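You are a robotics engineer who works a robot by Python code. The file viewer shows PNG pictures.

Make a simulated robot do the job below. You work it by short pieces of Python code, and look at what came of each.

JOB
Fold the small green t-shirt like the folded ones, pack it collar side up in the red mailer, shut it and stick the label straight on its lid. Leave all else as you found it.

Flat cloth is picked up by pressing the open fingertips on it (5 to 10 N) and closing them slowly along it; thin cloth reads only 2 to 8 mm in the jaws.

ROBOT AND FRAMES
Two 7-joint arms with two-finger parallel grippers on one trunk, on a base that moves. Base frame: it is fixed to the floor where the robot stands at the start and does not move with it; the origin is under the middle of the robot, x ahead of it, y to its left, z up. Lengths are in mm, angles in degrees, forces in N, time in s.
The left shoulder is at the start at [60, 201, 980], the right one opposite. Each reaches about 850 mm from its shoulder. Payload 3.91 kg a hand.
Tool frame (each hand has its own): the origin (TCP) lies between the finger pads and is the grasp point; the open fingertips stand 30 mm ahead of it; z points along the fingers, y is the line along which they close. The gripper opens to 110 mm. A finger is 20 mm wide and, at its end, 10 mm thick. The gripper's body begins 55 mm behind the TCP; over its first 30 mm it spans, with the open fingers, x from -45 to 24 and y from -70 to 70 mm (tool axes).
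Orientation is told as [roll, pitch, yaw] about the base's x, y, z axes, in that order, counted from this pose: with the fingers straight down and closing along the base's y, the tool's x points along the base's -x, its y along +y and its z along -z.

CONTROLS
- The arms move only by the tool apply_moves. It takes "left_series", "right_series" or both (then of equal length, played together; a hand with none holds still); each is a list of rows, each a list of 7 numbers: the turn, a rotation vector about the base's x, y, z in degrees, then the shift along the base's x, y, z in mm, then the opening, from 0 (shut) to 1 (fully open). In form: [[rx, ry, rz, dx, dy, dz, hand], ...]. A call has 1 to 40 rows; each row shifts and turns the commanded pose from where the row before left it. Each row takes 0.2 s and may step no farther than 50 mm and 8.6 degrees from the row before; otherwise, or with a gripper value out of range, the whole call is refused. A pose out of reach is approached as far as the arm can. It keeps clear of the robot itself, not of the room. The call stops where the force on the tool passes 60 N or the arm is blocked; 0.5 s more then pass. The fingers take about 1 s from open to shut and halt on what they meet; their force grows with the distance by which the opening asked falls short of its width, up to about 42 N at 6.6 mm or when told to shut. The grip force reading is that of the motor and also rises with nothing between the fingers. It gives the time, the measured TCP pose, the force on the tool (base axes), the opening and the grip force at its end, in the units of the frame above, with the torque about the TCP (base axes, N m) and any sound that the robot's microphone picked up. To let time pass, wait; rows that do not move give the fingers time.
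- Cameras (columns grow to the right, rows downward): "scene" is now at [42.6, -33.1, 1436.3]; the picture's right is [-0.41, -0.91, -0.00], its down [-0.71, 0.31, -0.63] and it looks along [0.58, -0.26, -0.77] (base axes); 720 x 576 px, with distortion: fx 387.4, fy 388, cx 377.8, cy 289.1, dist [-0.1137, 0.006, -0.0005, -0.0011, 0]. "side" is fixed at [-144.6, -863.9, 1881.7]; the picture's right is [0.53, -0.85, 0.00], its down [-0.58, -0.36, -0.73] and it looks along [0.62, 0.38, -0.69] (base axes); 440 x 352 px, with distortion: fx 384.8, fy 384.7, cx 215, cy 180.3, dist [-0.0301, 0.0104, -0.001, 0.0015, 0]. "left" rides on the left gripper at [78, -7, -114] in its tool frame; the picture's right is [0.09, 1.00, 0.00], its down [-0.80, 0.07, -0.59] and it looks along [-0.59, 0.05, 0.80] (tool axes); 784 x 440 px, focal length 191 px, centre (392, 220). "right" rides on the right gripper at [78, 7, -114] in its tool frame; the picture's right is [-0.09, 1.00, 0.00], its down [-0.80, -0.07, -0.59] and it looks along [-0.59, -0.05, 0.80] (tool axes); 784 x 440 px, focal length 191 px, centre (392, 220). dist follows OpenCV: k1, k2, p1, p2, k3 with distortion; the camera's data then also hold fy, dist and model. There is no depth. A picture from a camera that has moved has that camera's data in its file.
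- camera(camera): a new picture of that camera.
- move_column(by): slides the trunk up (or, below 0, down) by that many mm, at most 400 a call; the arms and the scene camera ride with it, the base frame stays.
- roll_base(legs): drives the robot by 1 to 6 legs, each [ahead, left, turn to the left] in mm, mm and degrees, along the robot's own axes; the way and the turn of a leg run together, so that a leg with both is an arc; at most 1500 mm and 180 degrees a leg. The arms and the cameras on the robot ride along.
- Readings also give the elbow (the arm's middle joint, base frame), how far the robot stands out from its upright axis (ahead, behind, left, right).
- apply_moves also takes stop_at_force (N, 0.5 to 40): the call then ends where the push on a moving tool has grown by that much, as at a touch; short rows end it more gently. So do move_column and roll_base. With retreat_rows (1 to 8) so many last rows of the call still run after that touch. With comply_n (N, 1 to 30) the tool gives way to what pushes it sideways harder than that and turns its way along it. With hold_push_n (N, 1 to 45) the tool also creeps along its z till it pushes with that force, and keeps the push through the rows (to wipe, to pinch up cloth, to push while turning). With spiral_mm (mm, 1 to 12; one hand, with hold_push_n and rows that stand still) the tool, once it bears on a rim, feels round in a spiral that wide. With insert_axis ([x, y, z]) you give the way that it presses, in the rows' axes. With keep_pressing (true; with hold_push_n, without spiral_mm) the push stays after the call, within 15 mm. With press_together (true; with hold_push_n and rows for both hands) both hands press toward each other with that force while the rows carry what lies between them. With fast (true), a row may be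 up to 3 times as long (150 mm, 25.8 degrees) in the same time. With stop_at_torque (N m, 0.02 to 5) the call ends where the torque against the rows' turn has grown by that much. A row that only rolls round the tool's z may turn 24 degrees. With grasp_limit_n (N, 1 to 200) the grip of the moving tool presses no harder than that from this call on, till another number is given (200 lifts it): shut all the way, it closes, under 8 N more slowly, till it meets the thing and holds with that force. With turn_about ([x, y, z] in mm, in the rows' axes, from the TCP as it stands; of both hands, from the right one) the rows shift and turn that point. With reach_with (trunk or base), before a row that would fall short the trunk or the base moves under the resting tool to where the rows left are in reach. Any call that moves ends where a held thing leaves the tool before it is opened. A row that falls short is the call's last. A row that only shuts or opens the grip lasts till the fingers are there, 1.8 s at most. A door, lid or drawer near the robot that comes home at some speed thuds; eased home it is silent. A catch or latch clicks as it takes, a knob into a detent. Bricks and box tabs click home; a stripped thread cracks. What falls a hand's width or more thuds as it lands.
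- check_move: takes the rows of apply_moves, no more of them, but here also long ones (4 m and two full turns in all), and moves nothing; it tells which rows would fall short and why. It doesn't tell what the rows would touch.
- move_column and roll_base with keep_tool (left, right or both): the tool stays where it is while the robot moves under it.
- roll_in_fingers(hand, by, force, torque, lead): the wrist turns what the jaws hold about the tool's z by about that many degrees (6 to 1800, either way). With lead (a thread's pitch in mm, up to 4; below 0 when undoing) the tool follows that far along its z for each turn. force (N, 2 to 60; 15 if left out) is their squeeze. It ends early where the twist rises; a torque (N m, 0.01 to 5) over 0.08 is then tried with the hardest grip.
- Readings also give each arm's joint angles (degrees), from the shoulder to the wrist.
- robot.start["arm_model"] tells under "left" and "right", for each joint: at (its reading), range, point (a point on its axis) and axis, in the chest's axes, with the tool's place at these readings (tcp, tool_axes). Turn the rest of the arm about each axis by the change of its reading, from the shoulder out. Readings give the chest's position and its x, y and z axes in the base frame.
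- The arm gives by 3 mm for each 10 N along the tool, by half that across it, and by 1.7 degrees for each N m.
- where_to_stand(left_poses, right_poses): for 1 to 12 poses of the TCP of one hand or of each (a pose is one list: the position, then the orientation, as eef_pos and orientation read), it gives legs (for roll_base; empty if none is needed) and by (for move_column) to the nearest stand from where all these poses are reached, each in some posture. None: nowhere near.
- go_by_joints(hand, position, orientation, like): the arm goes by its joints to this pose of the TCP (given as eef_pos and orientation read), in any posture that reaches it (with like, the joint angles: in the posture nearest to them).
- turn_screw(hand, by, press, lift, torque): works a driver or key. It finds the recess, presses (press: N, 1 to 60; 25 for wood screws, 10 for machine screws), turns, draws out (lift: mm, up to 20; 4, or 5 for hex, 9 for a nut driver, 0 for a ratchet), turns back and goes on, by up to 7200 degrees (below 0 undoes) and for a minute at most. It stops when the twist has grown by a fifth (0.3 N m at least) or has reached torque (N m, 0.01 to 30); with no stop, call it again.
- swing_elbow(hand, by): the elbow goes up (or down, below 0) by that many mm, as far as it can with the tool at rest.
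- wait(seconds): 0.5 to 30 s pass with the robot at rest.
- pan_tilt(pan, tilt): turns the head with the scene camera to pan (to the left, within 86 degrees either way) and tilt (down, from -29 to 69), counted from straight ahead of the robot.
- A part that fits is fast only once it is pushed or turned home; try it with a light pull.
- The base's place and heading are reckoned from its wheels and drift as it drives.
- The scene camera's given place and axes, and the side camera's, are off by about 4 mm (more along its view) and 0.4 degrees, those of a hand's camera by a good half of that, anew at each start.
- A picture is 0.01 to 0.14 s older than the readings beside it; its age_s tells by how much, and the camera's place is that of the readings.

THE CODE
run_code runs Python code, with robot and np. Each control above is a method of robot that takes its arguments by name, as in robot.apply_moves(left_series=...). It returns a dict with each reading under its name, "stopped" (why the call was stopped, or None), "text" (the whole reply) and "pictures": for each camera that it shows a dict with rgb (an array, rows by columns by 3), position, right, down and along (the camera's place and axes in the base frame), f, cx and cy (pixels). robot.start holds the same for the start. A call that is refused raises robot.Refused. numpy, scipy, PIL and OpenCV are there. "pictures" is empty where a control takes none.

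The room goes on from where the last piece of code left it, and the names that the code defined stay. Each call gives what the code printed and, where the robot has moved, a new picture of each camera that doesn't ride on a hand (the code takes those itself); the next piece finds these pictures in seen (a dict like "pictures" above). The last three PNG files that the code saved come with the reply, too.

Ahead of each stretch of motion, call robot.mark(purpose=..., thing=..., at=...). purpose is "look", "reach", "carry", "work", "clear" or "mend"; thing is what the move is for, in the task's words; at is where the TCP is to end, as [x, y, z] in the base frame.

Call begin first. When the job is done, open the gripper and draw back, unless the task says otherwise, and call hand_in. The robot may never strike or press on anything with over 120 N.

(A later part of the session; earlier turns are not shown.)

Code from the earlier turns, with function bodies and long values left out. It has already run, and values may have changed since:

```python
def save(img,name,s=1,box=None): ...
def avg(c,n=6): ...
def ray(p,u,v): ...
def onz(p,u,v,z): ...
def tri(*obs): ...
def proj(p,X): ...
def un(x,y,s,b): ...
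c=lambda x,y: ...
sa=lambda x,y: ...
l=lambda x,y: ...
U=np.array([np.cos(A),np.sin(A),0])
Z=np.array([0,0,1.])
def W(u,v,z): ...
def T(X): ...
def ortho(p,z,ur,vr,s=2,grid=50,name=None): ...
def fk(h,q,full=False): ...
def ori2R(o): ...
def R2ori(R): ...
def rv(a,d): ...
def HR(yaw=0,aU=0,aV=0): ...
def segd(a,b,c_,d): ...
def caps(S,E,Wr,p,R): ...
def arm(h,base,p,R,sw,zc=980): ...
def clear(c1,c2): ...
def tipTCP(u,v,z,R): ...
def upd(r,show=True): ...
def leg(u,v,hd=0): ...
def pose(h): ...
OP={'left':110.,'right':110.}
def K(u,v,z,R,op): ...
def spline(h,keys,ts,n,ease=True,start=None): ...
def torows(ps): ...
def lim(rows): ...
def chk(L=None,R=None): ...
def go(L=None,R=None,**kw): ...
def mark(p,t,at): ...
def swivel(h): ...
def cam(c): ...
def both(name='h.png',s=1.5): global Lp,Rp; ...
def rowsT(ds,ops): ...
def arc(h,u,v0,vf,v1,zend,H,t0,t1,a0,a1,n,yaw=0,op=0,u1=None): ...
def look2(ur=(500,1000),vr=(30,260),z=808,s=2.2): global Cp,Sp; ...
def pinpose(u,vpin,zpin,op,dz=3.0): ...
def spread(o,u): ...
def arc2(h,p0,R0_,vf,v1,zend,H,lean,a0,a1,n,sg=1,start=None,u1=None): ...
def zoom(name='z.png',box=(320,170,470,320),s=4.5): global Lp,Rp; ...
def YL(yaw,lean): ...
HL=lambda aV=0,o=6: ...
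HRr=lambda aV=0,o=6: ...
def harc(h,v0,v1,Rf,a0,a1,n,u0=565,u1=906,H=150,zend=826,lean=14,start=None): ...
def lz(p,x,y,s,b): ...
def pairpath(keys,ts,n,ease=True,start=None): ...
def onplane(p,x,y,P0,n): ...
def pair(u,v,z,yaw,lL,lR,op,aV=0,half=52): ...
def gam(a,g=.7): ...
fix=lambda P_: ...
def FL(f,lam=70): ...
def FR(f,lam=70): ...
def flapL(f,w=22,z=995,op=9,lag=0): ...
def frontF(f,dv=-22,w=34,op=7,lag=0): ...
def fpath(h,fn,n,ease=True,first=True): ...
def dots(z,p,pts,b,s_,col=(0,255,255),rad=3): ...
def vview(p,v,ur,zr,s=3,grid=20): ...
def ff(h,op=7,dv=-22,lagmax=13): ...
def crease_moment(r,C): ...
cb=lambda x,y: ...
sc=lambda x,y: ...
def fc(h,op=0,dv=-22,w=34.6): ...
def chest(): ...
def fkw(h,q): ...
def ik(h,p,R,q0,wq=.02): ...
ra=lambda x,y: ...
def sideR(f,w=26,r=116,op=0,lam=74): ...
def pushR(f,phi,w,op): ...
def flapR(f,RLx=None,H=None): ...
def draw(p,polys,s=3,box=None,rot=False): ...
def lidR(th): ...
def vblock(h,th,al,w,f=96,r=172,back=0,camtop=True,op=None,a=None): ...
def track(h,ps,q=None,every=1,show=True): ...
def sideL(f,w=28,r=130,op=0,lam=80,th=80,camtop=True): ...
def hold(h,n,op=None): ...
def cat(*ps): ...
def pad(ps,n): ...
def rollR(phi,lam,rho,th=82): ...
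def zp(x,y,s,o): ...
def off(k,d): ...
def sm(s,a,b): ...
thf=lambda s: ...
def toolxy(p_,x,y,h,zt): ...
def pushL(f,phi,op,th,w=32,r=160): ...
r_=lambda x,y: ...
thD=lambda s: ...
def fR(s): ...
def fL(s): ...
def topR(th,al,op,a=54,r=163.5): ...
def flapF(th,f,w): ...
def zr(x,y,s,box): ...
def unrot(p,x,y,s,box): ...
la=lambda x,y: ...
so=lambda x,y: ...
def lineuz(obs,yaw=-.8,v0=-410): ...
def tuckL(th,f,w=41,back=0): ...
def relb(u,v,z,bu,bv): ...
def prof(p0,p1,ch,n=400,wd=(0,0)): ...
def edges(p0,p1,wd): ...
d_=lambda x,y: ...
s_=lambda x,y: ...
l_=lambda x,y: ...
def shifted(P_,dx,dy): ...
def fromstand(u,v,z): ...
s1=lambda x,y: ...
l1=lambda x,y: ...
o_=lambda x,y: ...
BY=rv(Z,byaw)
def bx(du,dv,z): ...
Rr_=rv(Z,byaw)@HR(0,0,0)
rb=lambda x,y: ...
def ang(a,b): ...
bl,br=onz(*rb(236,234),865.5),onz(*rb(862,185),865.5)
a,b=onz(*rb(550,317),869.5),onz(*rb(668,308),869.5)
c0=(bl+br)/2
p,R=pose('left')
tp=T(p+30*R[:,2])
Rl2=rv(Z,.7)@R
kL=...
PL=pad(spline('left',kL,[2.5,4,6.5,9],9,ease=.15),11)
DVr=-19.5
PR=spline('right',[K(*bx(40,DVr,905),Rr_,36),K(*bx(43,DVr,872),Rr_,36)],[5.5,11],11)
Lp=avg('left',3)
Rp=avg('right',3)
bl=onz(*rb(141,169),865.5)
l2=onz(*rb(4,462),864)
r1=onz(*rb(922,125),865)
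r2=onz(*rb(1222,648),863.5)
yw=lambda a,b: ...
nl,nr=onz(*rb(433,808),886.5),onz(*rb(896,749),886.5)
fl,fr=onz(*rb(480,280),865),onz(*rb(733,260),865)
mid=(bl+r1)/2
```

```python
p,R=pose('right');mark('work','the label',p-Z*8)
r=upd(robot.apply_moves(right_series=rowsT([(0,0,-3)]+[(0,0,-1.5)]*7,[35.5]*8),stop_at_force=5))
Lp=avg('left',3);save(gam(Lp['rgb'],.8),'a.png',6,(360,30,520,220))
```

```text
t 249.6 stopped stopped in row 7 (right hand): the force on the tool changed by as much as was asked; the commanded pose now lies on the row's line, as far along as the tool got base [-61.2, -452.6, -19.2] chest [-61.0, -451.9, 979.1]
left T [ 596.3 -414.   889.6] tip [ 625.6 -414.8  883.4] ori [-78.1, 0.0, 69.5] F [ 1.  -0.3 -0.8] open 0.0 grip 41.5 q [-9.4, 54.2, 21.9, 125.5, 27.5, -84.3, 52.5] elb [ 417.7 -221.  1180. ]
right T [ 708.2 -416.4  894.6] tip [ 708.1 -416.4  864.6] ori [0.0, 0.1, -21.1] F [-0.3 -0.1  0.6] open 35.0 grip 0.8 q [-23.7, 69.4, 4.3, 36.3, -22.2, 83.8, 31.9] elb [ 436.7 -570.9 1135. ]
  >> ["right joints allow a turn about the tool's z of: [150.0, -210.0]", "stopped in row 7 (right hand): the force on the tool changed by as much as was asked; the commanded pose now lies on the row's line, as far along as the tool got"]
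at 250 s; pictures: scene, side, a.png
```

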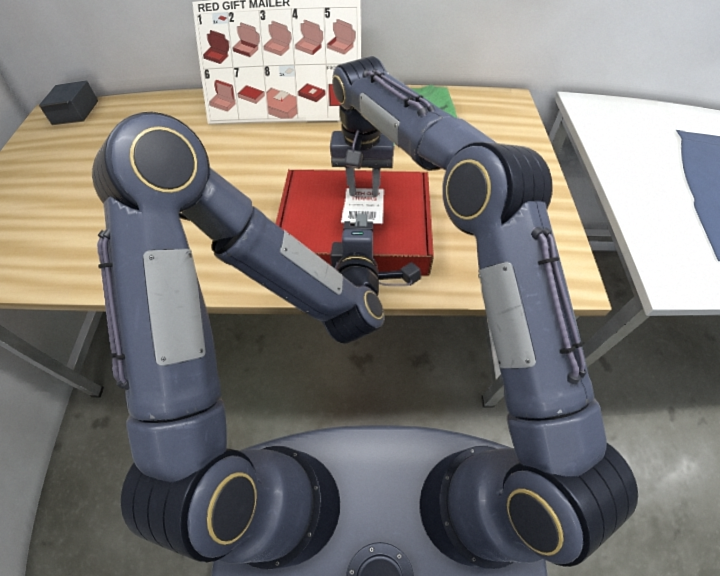

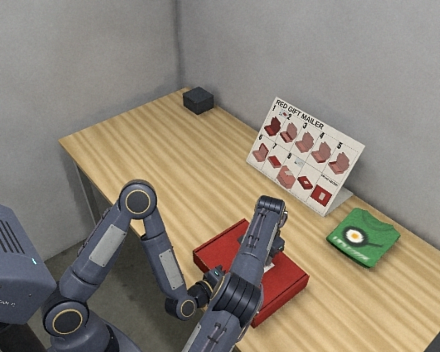

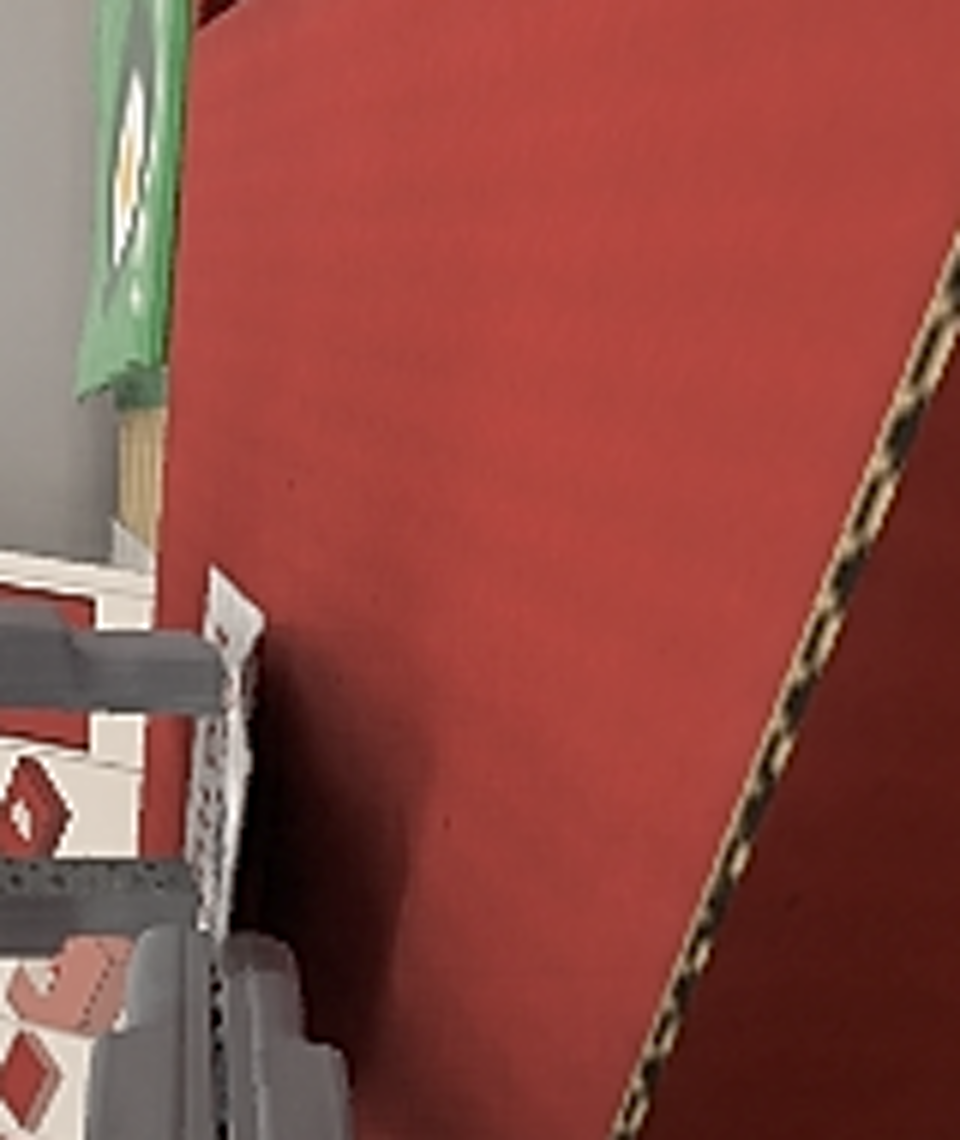

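```python
p,R=pose('left');tp=T(p+30*R[:,2]);OP['left']=0
L1=[(p,R,0),(p+Z*.5,R,17),(p+Z*1.5,R,17),(p+Z*2,R,17)]
L2=spline('left',[K(tp[0]-36,tp[1]+1.5,tp[2]+10,R,17),K(572,-345,935,rv(Z,-2)@HR(90,0,-66),22),K(590,-215,985,rv(Z,-2)@HR(90,0,-52),30)],[4.5,9,14],14,start=L1[-1],ease=.14)
PL=cat(L1,L2);pr,Rr=pose('right')
PR=[(pr,Rr,35.5)]+[(pr-Z*1.0,Rr,35.5)]*(len(PL)-1)
r=chk(PL,PR);q=track('left',PL,every=3)
if 'every row' in r['text']:
    mark('clear','the label',PL[-1][0])
    r=go(PL,PR)
    Rp=avg('right',3);save(np.rot90(Rp['rgb'],2),'b.png',3,(190,150,600,440));S=avg('scene',6);save(S['rgb'],'s.png',6,(265,140,445,290))
```

```text
L (np.float64(35.7), np.float64(3.3))
R (np.float64(1.0), np.float64(0.0))
every row is in reach
0 [ 625.6 -414.8  883.4] op 0 [ -9.  54.  22. 125.  28. -84.  52.] 0.0 elb [ 420. -220. 1179.]
3 [ 625.6 -414.8  885.4] op 17 [ -9.  54.  22. 125.  28. -84.  52.] 0.0 elb [ 419. -219. 1180.]
6 [ 604.1 -414.4  887.9] op 17.0 [-11.  54.  23. 129.  30. -87.  53.] 0.0 elb [ 416. -223. 1184.]
9 [ 582.4 -403.7  901.5] op 18.5 [-10.  47.  26. 133.  35. -84.  52.] 0.0 elb [ 394. -206. 1208.]
12 [ 572.1 -338.6  938.1] op 22.5 [  0.  23.  29. 138.  44. -56.  43.] 0.0 elb [ 284. -138. 1270.]
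15 [ 582.2 -251.3  972.8] op 28.1 [ 10.   4.  21. 131.  65. -22.  14.] 0.0 elb [ 171. -125. 1294.]
17 [ 590. -215.  985.] op 30.0 [ 13.   1.  18. 125.  94. -14. -19.] 0.0 elb [ 154. -127. 1296.]
t 253.5 stopped None base [-61.2, -452.6, -19.2] chest [-61.5, -451.3, 979.2]
left T [ 566.2 -213.2 1003.5] tip [ 589.8 -213.9  985.1] ori [-52.2, -0.2, 69.1] F [ 0.3 -0.2 -0.6] open 31.0 grip 0.1 q [12.8, 0.5, 16.6, 125.5, 93.5, -14.0, -18.7] elb [ 150.5 -130.1 1297. ]
right T [ 708.2 -416.8  894.4] tip [ 708.1 -416.9  864.4] ori [-0.1, 0.1, -21.1] F [-0.3 -0.5  2.4] open 35.0 grip 0.1 q [-23.6, 69.5, 4.3, 36.3, -22.2, 83.8, 31.8] elb [ 436.7 -570.9 1134. ]
  >> ["left joints allow a turn about the tool's z of: [150.0, -190.0]", "right joints allow a turn about the tool's z of: [150.0, -210.0]"]
at 254 s; pictures: scene, side, b.png, s.png
```

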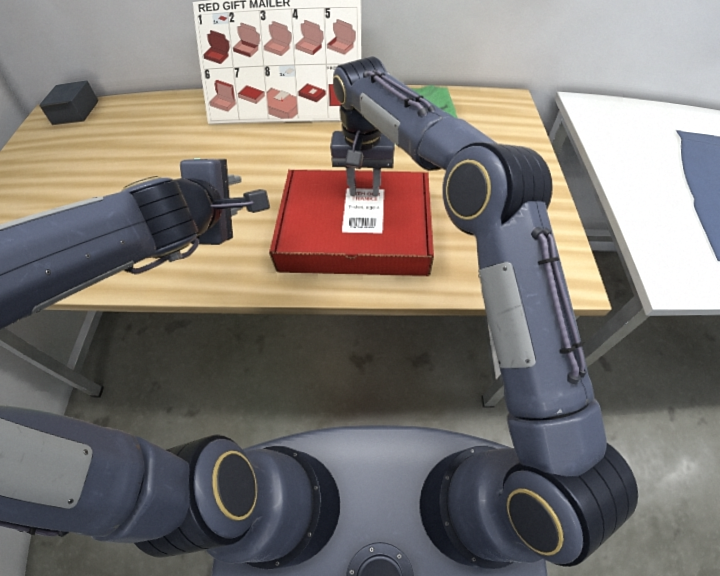

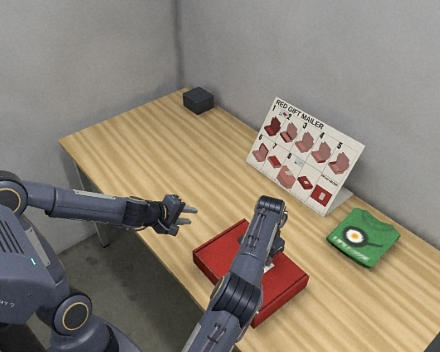

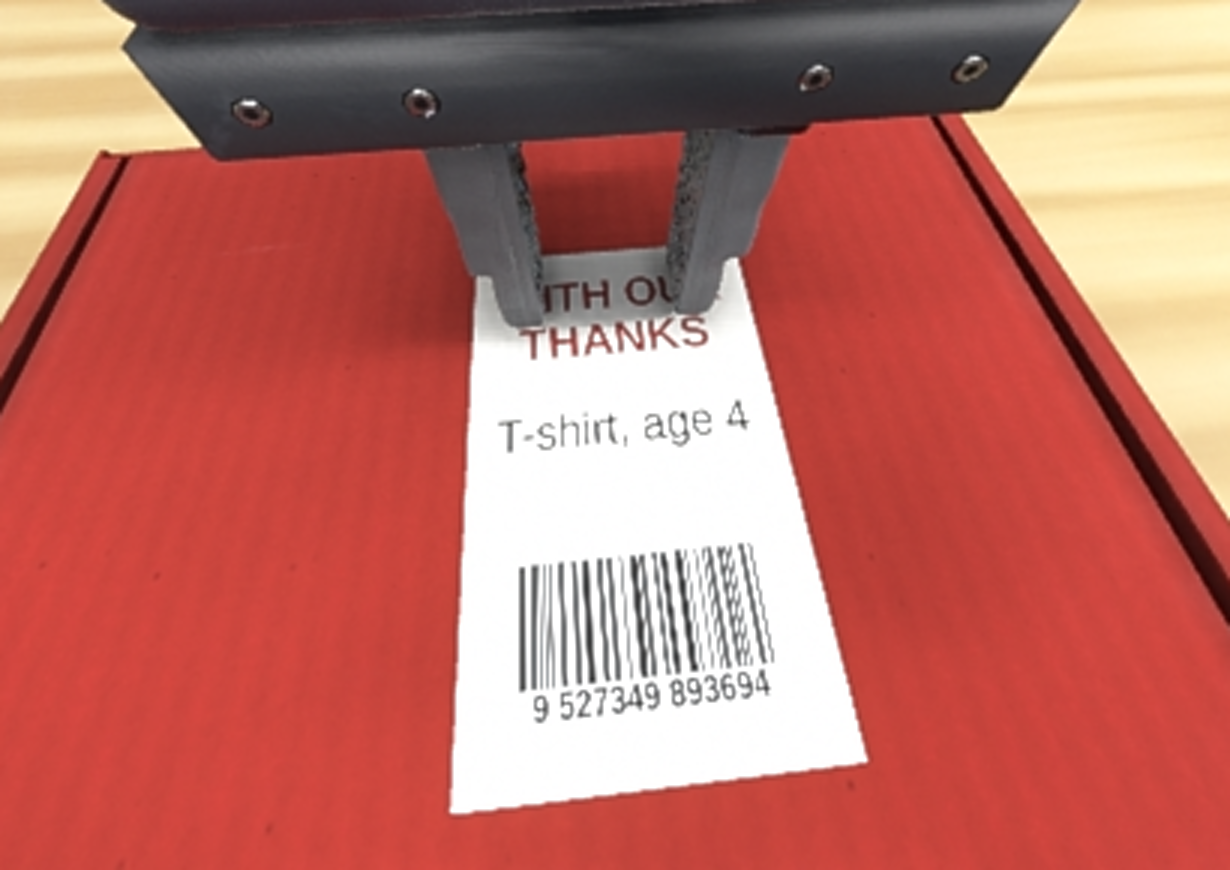

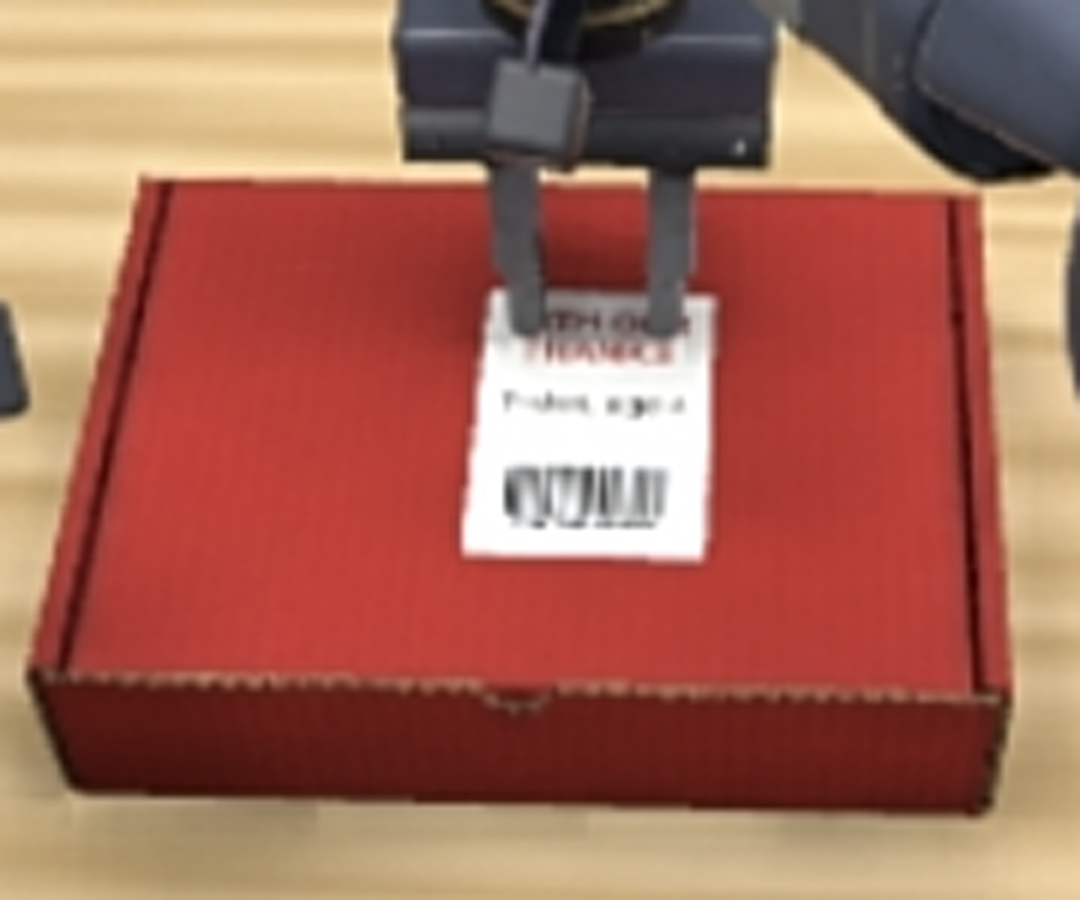

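```python
def dab(du_shift,down):
    d=T(BY@U*du_shift);p,R=pose('right');mark('work','the label',p+W(*d))
    ds_=[(0,0,4)]+[tuple(d*.25+[0,0,dz]) for dz in(2,0,0,-1.5)]+[(0,0,-1.5)]*int(round((4.5+down)/1.5))
    return upd(robot.apply_moves(right_series=rowsT(ds_,[35.5]*len(ds_)),stop_at_force=6))
r=dab(-42,7.5)
Lp=avg('left',2);S=avg('scene',4);save(S['rgb'],'s.png',6,(265,140,445,290))
```

```text
t 257.2 stopped stopped in row 12 (right hand): the force on the tool changed by as much as was asked; the commanded pose now lies on the row's line, as far along as the tool got base [-61.2, -452.6, -19.2] chest [-61.4, -451.3, 979.1]
left T [ 566.3 -213.7 1003.1] tip [ 590.  -214.4  984.7] ori [-52.1, -0.2, 69.1] F [ 0.3 -0.2 -0.6] open 31.0 grip 0.0 q [12.7, 0.6, 16.6, 125.5, 93.3, -14.1, -18.5] elb [ 151.5 -129.7 1297. ]
right T [ 666.2 -415.5  893.6] tip [ 666.1 -415.5  863.6] ori [0.0, 0.1, -21.1] F [ 0.3 -0.2  0.5] open 35.0 grip 0.0 q [-25.0, 61.1, 4.1, 53.6, -22.0, 76.0, 36.7] elb [ 415.  -587.9 1175. ]
  >> ["right joints allow a turn about the tool's z of: [160.0, -220.0]", "stopped in row 12 (right hand): the force on the tool changed by as much as was asked; the commanded pose now lies on the row's line, as far along as the tool got"]
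at 257 s; pictures: scene, side, s.png
```

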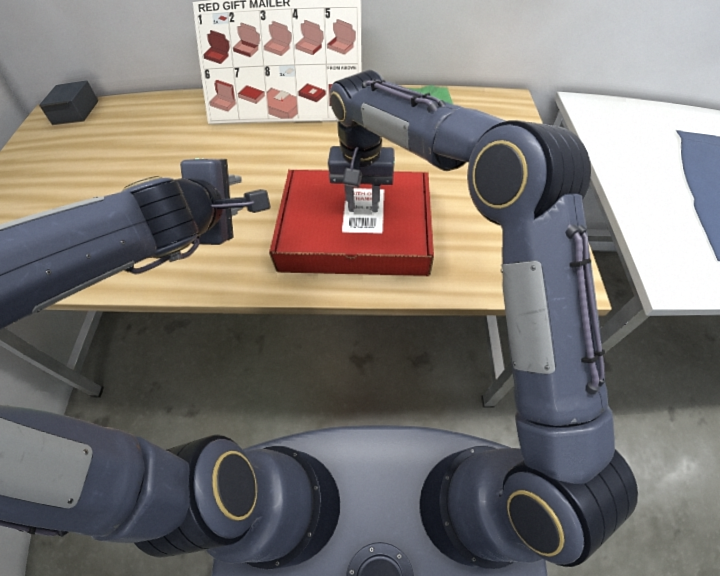

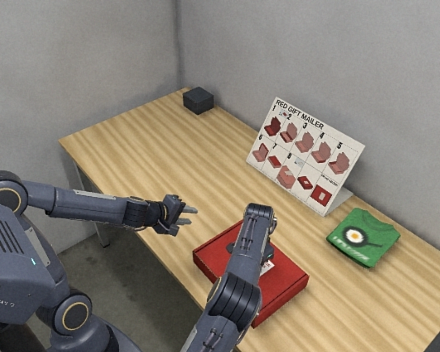

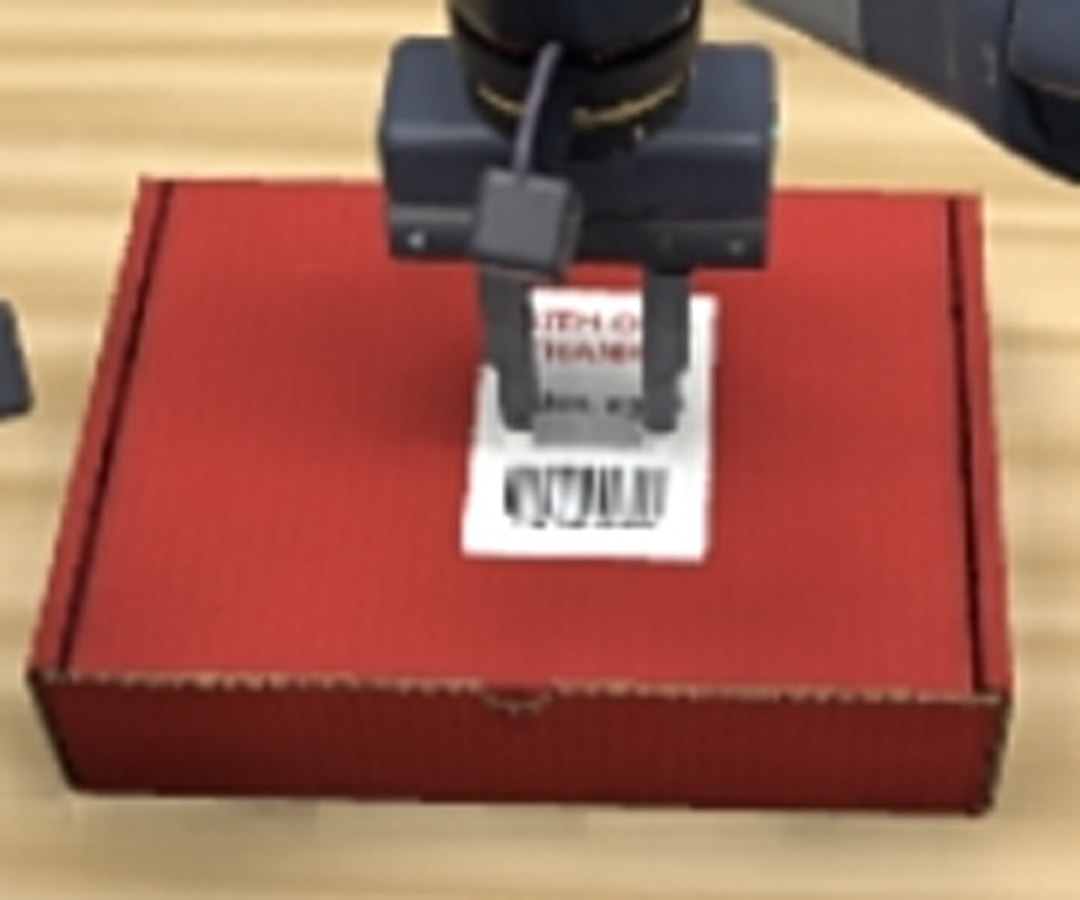

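```python
r=dab(-42,7.5)
S=avg('scene',4);save(S['rgb'],'s.png',6,(265,140,445,290));Rp=avg('right',3);save(np.rot90(Rp['rgb'],2),'b.png',3,(190,150,600,440))
```

```text
t 261.1 stopped stopped in row 13 (right hand): the force on the tool changed by as much as was asked; the commanded pose now lies on the row's line, as far along as the tool got base [-61.2, -452.6, -19.2] chest [-61.5, -451.2, 979.1]
left T [ 566.3 -213.7 1003.1] tip [ 590.  -214.4  984.7] ori [-52.1, -0.2, 69.1] F [ 0.4 -0.4 -0.6] open 31.0 grip 0.0 q [12.7, 0.6, 16.6, 125.5, 93.3, -14.1, -18.5] elb [ 151.5 -129.7 1297. ]
right T [ 624.1 -413.2  892.8] tip [ 624.1 -413.2  862.8] ori [0.0, 0.1, -21.1] F [0.2 0.2 0.1] open 35.0 grip 0.1 q [-26.9, 55.0, 3.8, 66.4, -21.8, 70.2, 41.0] elb [ 394.2 -598.2 1204. ]
  >> ["right joints allow a turn about the tool's z of: [170.0, -230.0]", "stopped in row 13 (right hand): the force on the tool changed by as much as was asked; the commanded pose now lies on the row's line, as far along as the tool got"]
at 261 s; pictures: scene, side, s.png, b.png
```

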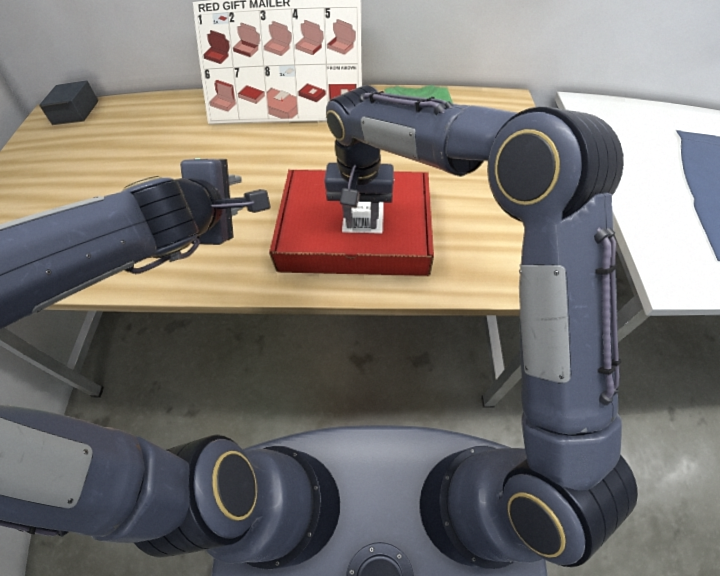

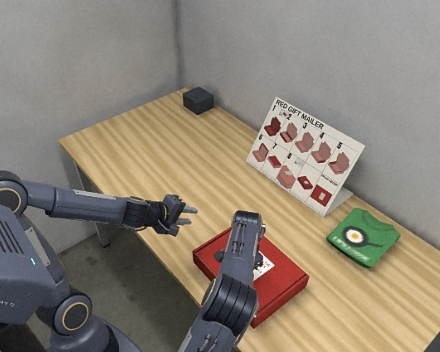

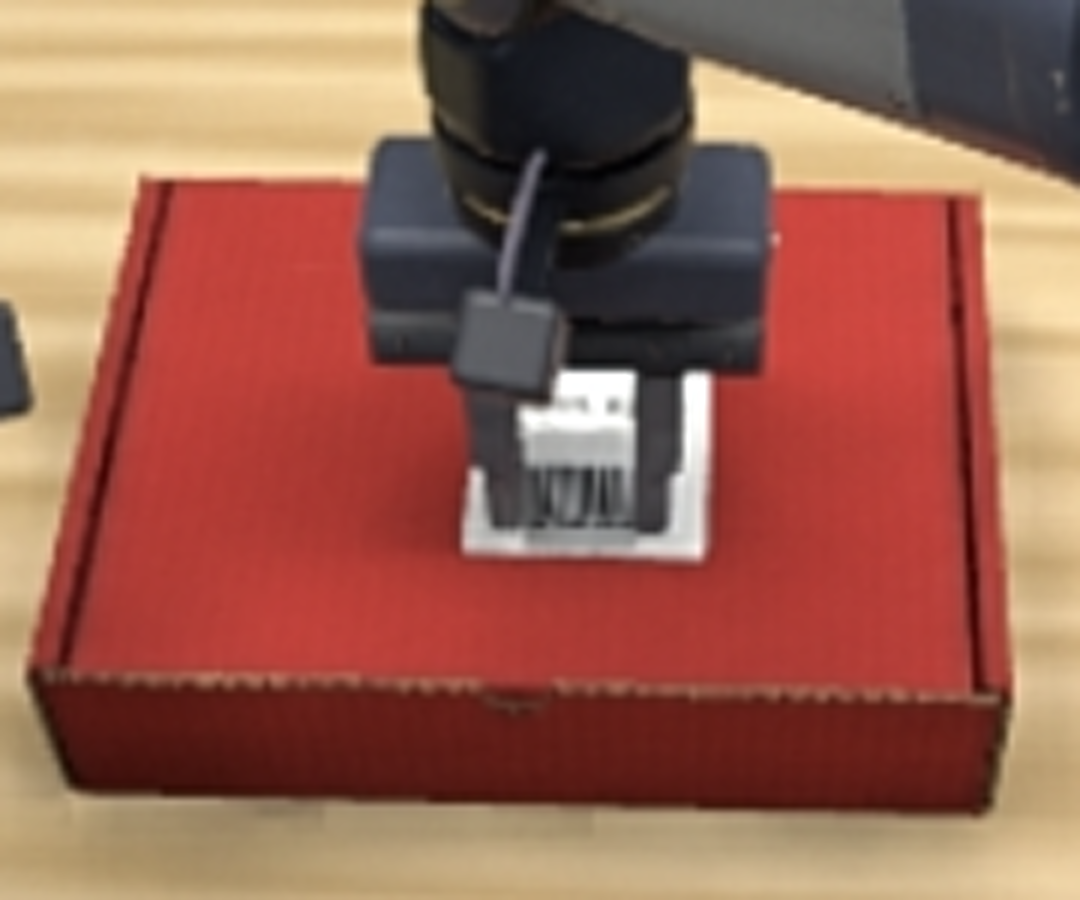

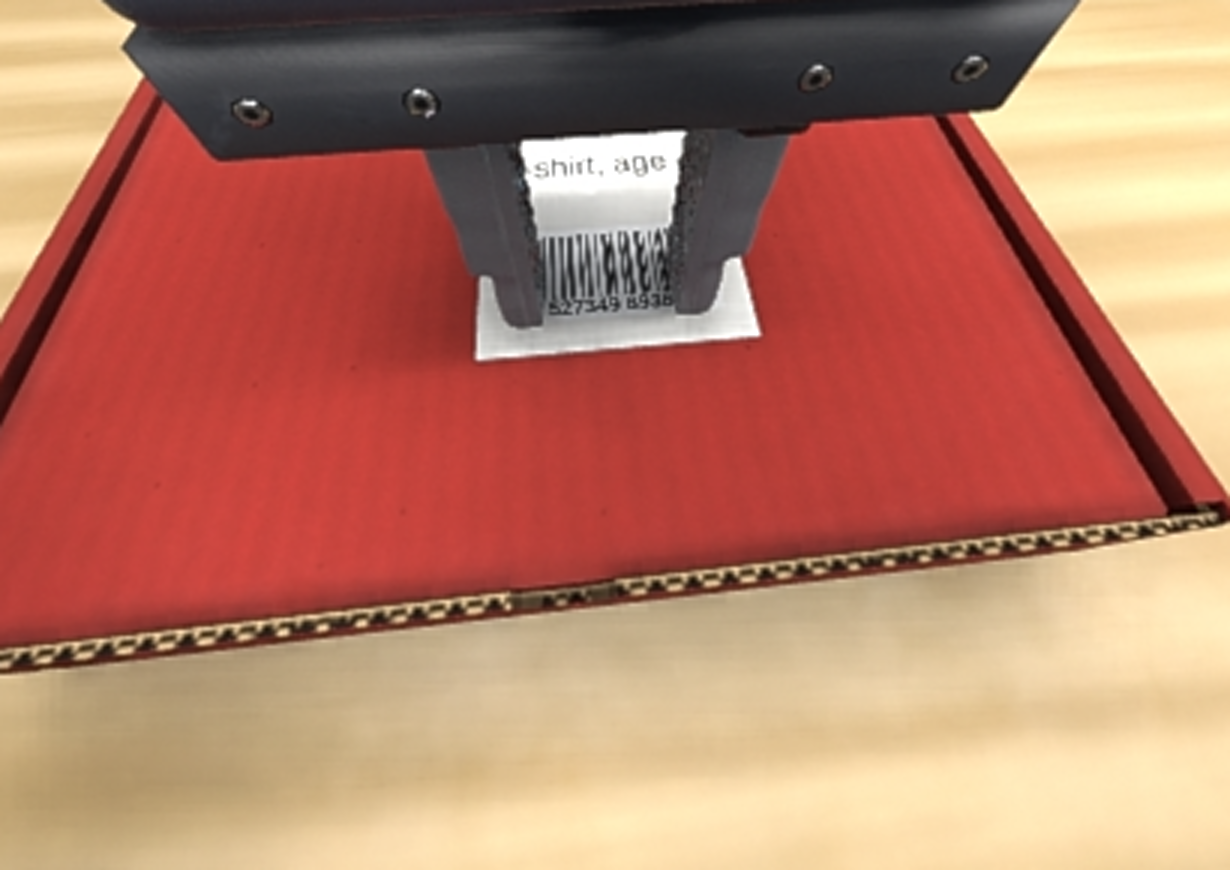

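```python
p,R=pose('right');tp=T(p+30*R[:,2]);OP['right']=35.5
PR=spline('right',[K(tp[0],tp[1],tp[2]+28,R,36),K(590,-520,975,rv(Z,-1)@HR(0,4,0),70),K(540,-660,1000,HR(0,6,0),90)],[3,8.5,14],14)
r=chk(None,PR)
if 'every row' in r['text']:
    mark('clear','the label',PR[-1][0])
    r=go(None,PR)
    S=avg('scene',10);Sd=avg('side',8)
    O=ortho(S,863.5,(520,830),(-590,-220),3,0,'o.png');save(S['rgb'],'s.png',2);save(Sd['rgb'],'d.png',3)
```

```text
R (np.float64(38.6), np.float64(0.9))
every row is in reach
t 265.0 stopped None base [-61.2, -452.6, -19.2] chest [-62.1, -451.8, 979.2]
left T [ 566.3 -214.4 1003.3] tip [ 589.9 -215.1  984.9] ori [-52.1, -0.2, 69.1] F [ 0.5 -0.2 -0.4] open 31.0 grip 0.1 q [12.8, 0.7, 16.6, 125.4, 93.2, -14.1, -18.4] elb [ 151.5 -129.7 1297. ]
right T [ 540.4 -662.6 1029.3] tip [ 540.5 -659.4  999.5] ori [6.0, -0.3, -18.9] F [ 0.1 -0.1 -0.1] open 89.0 grip 0.1 q [-6.1, 15.8, 2.3, 88.0, -14.9, 78.4, 11.4] elb [ 237.6 -751.6 1288. ]
  >> ["right joints allow a turn about the tool's z of: [170.0, -190.0]"]
at 265 s; pictures: scene, side, o.png, s.png, d.png
```

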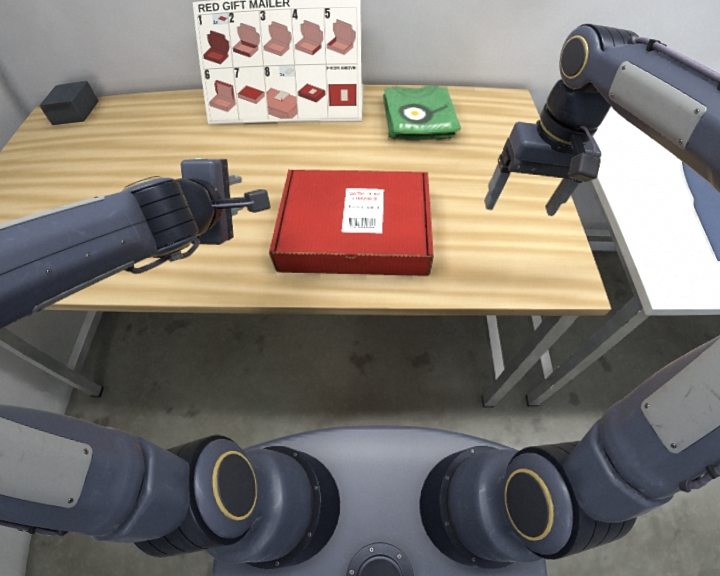

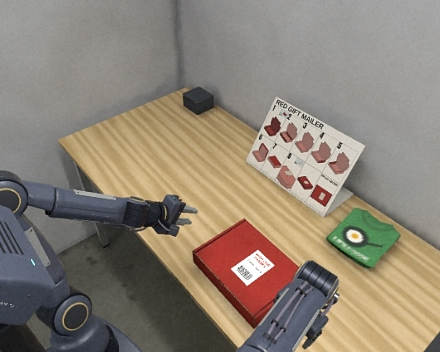

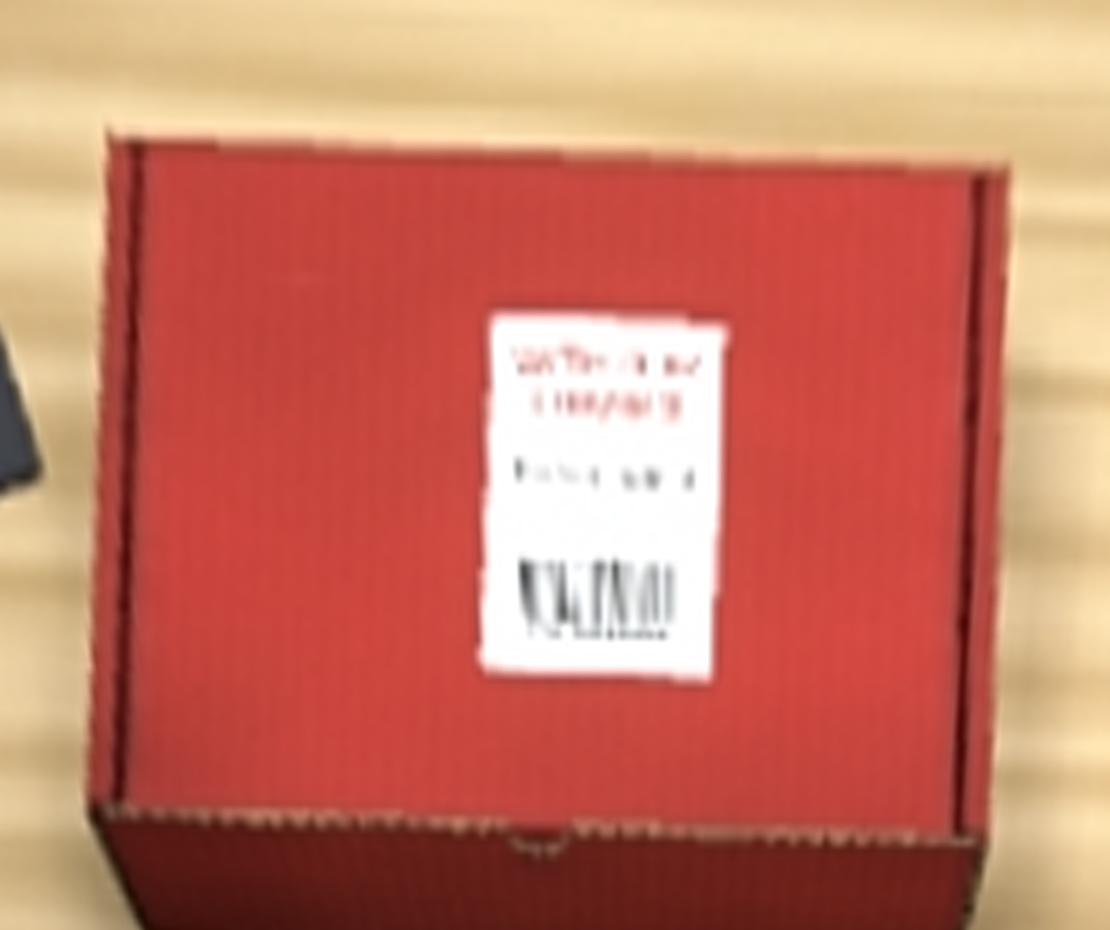

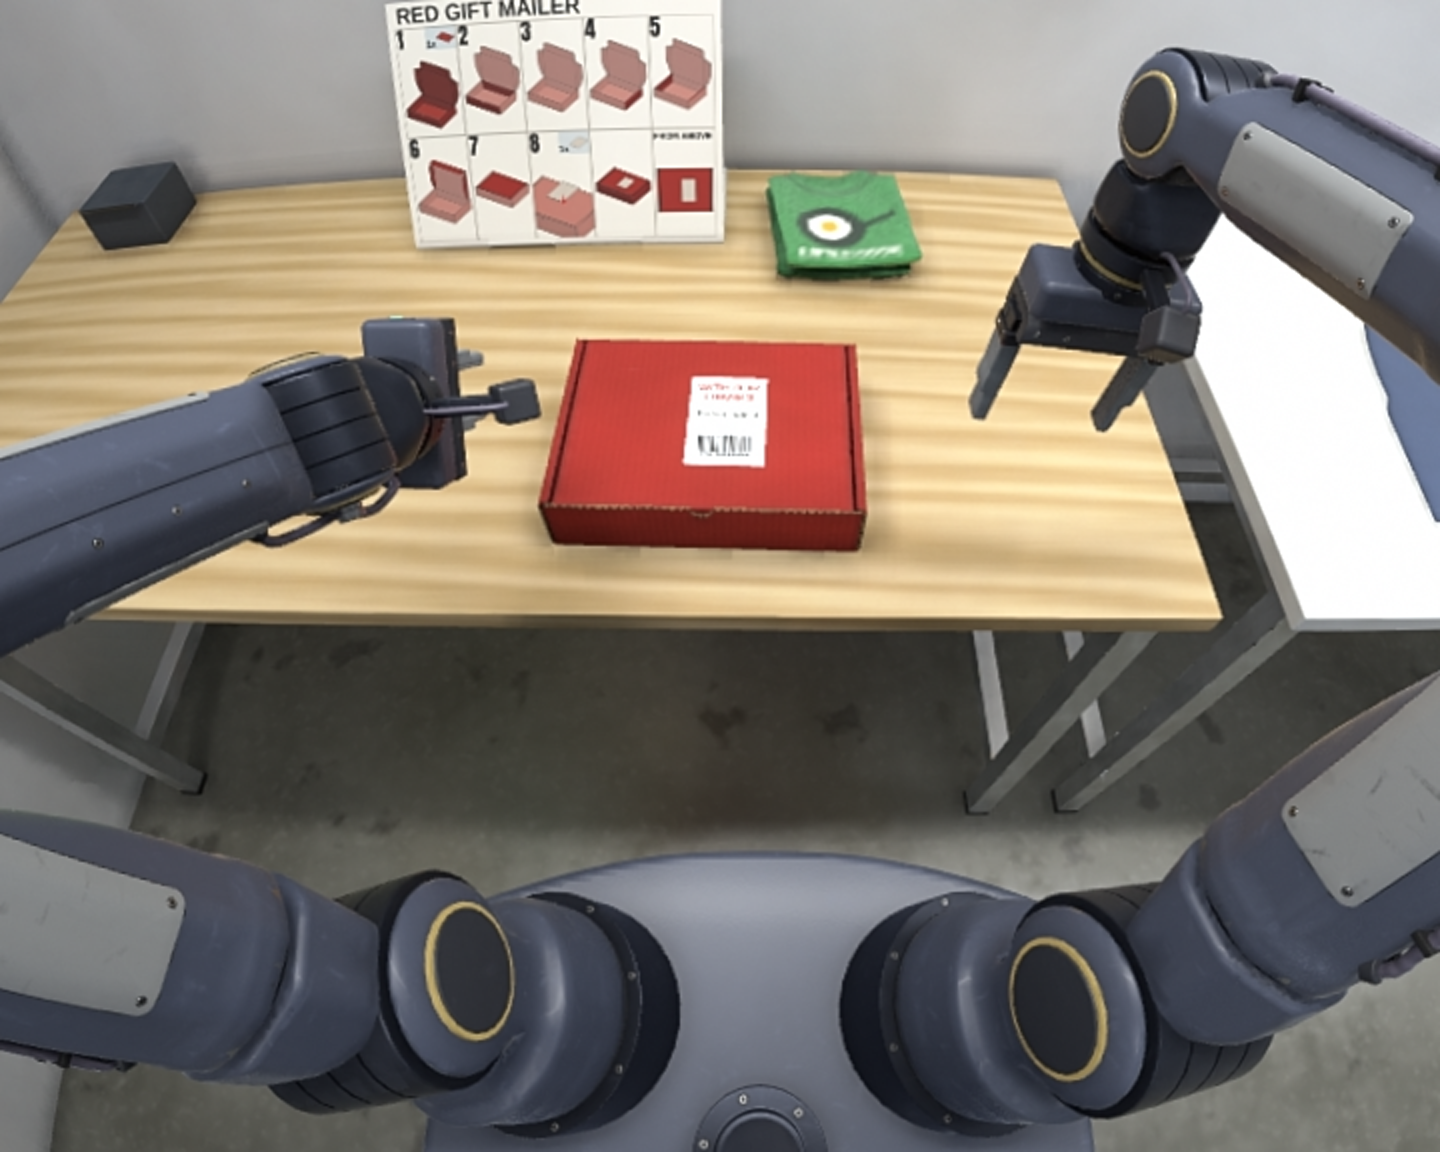

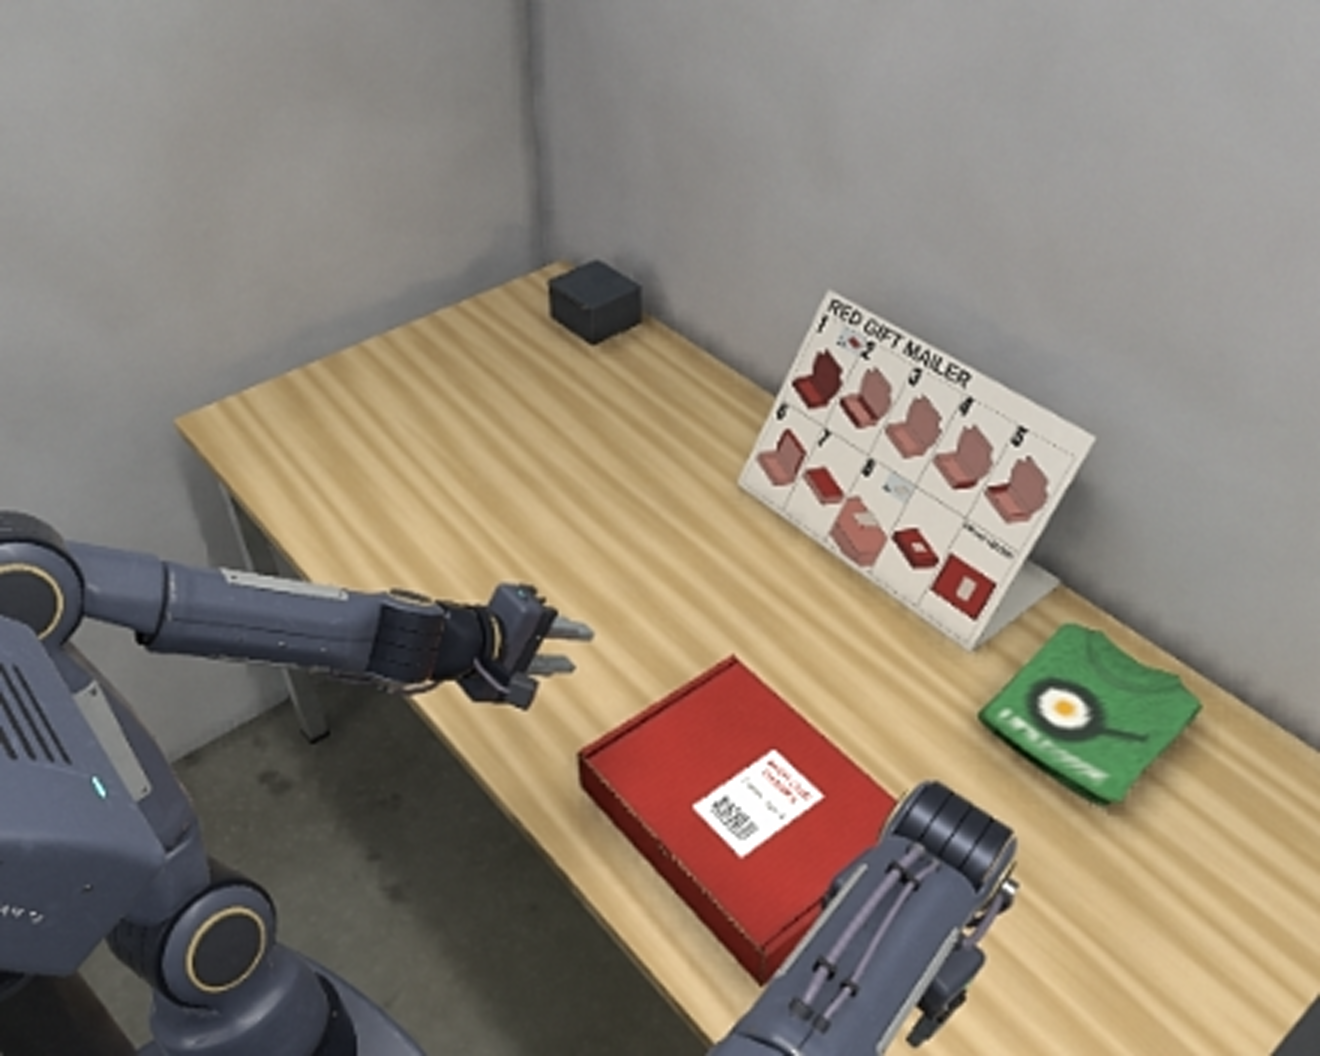

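```python
r=upd(robot.wait(seconds=5),show=False)
S2=avg('scene',10);Sd2=avg('side',8)
a=S['rgb'][165:280,265:440].astype(float);b=S2['rgb'][165:280,265:440].astype(float);b*=a.mean()/b.mean()
print('mailer picture change after 5 s: mean',np.abs(a-b).mean().round(2),'max',np.abs(a-b).max().round(1))
S0=robot.start['pictures']['side']
save(np.hstack([S0['rgb'][70:340,120:430],Sd2['rgb'][70:340,120:430]]),'d.png',3)
save((S0['rgb']//2+Sd2['rgb']//2)[70:340,120:430],'e.png',4)
save(np.vstack([ortho(S0,865,(500,830),(-600,-170),2,50),ortho(Sd2,865,(500,830),(-600,-170),2,50)]),'o.png')
```

```text
mailer picture change after 5 s: mean 0.46 max 49.0
at 270 s; pictures: scene, side, d.png, e.png, o.png
```

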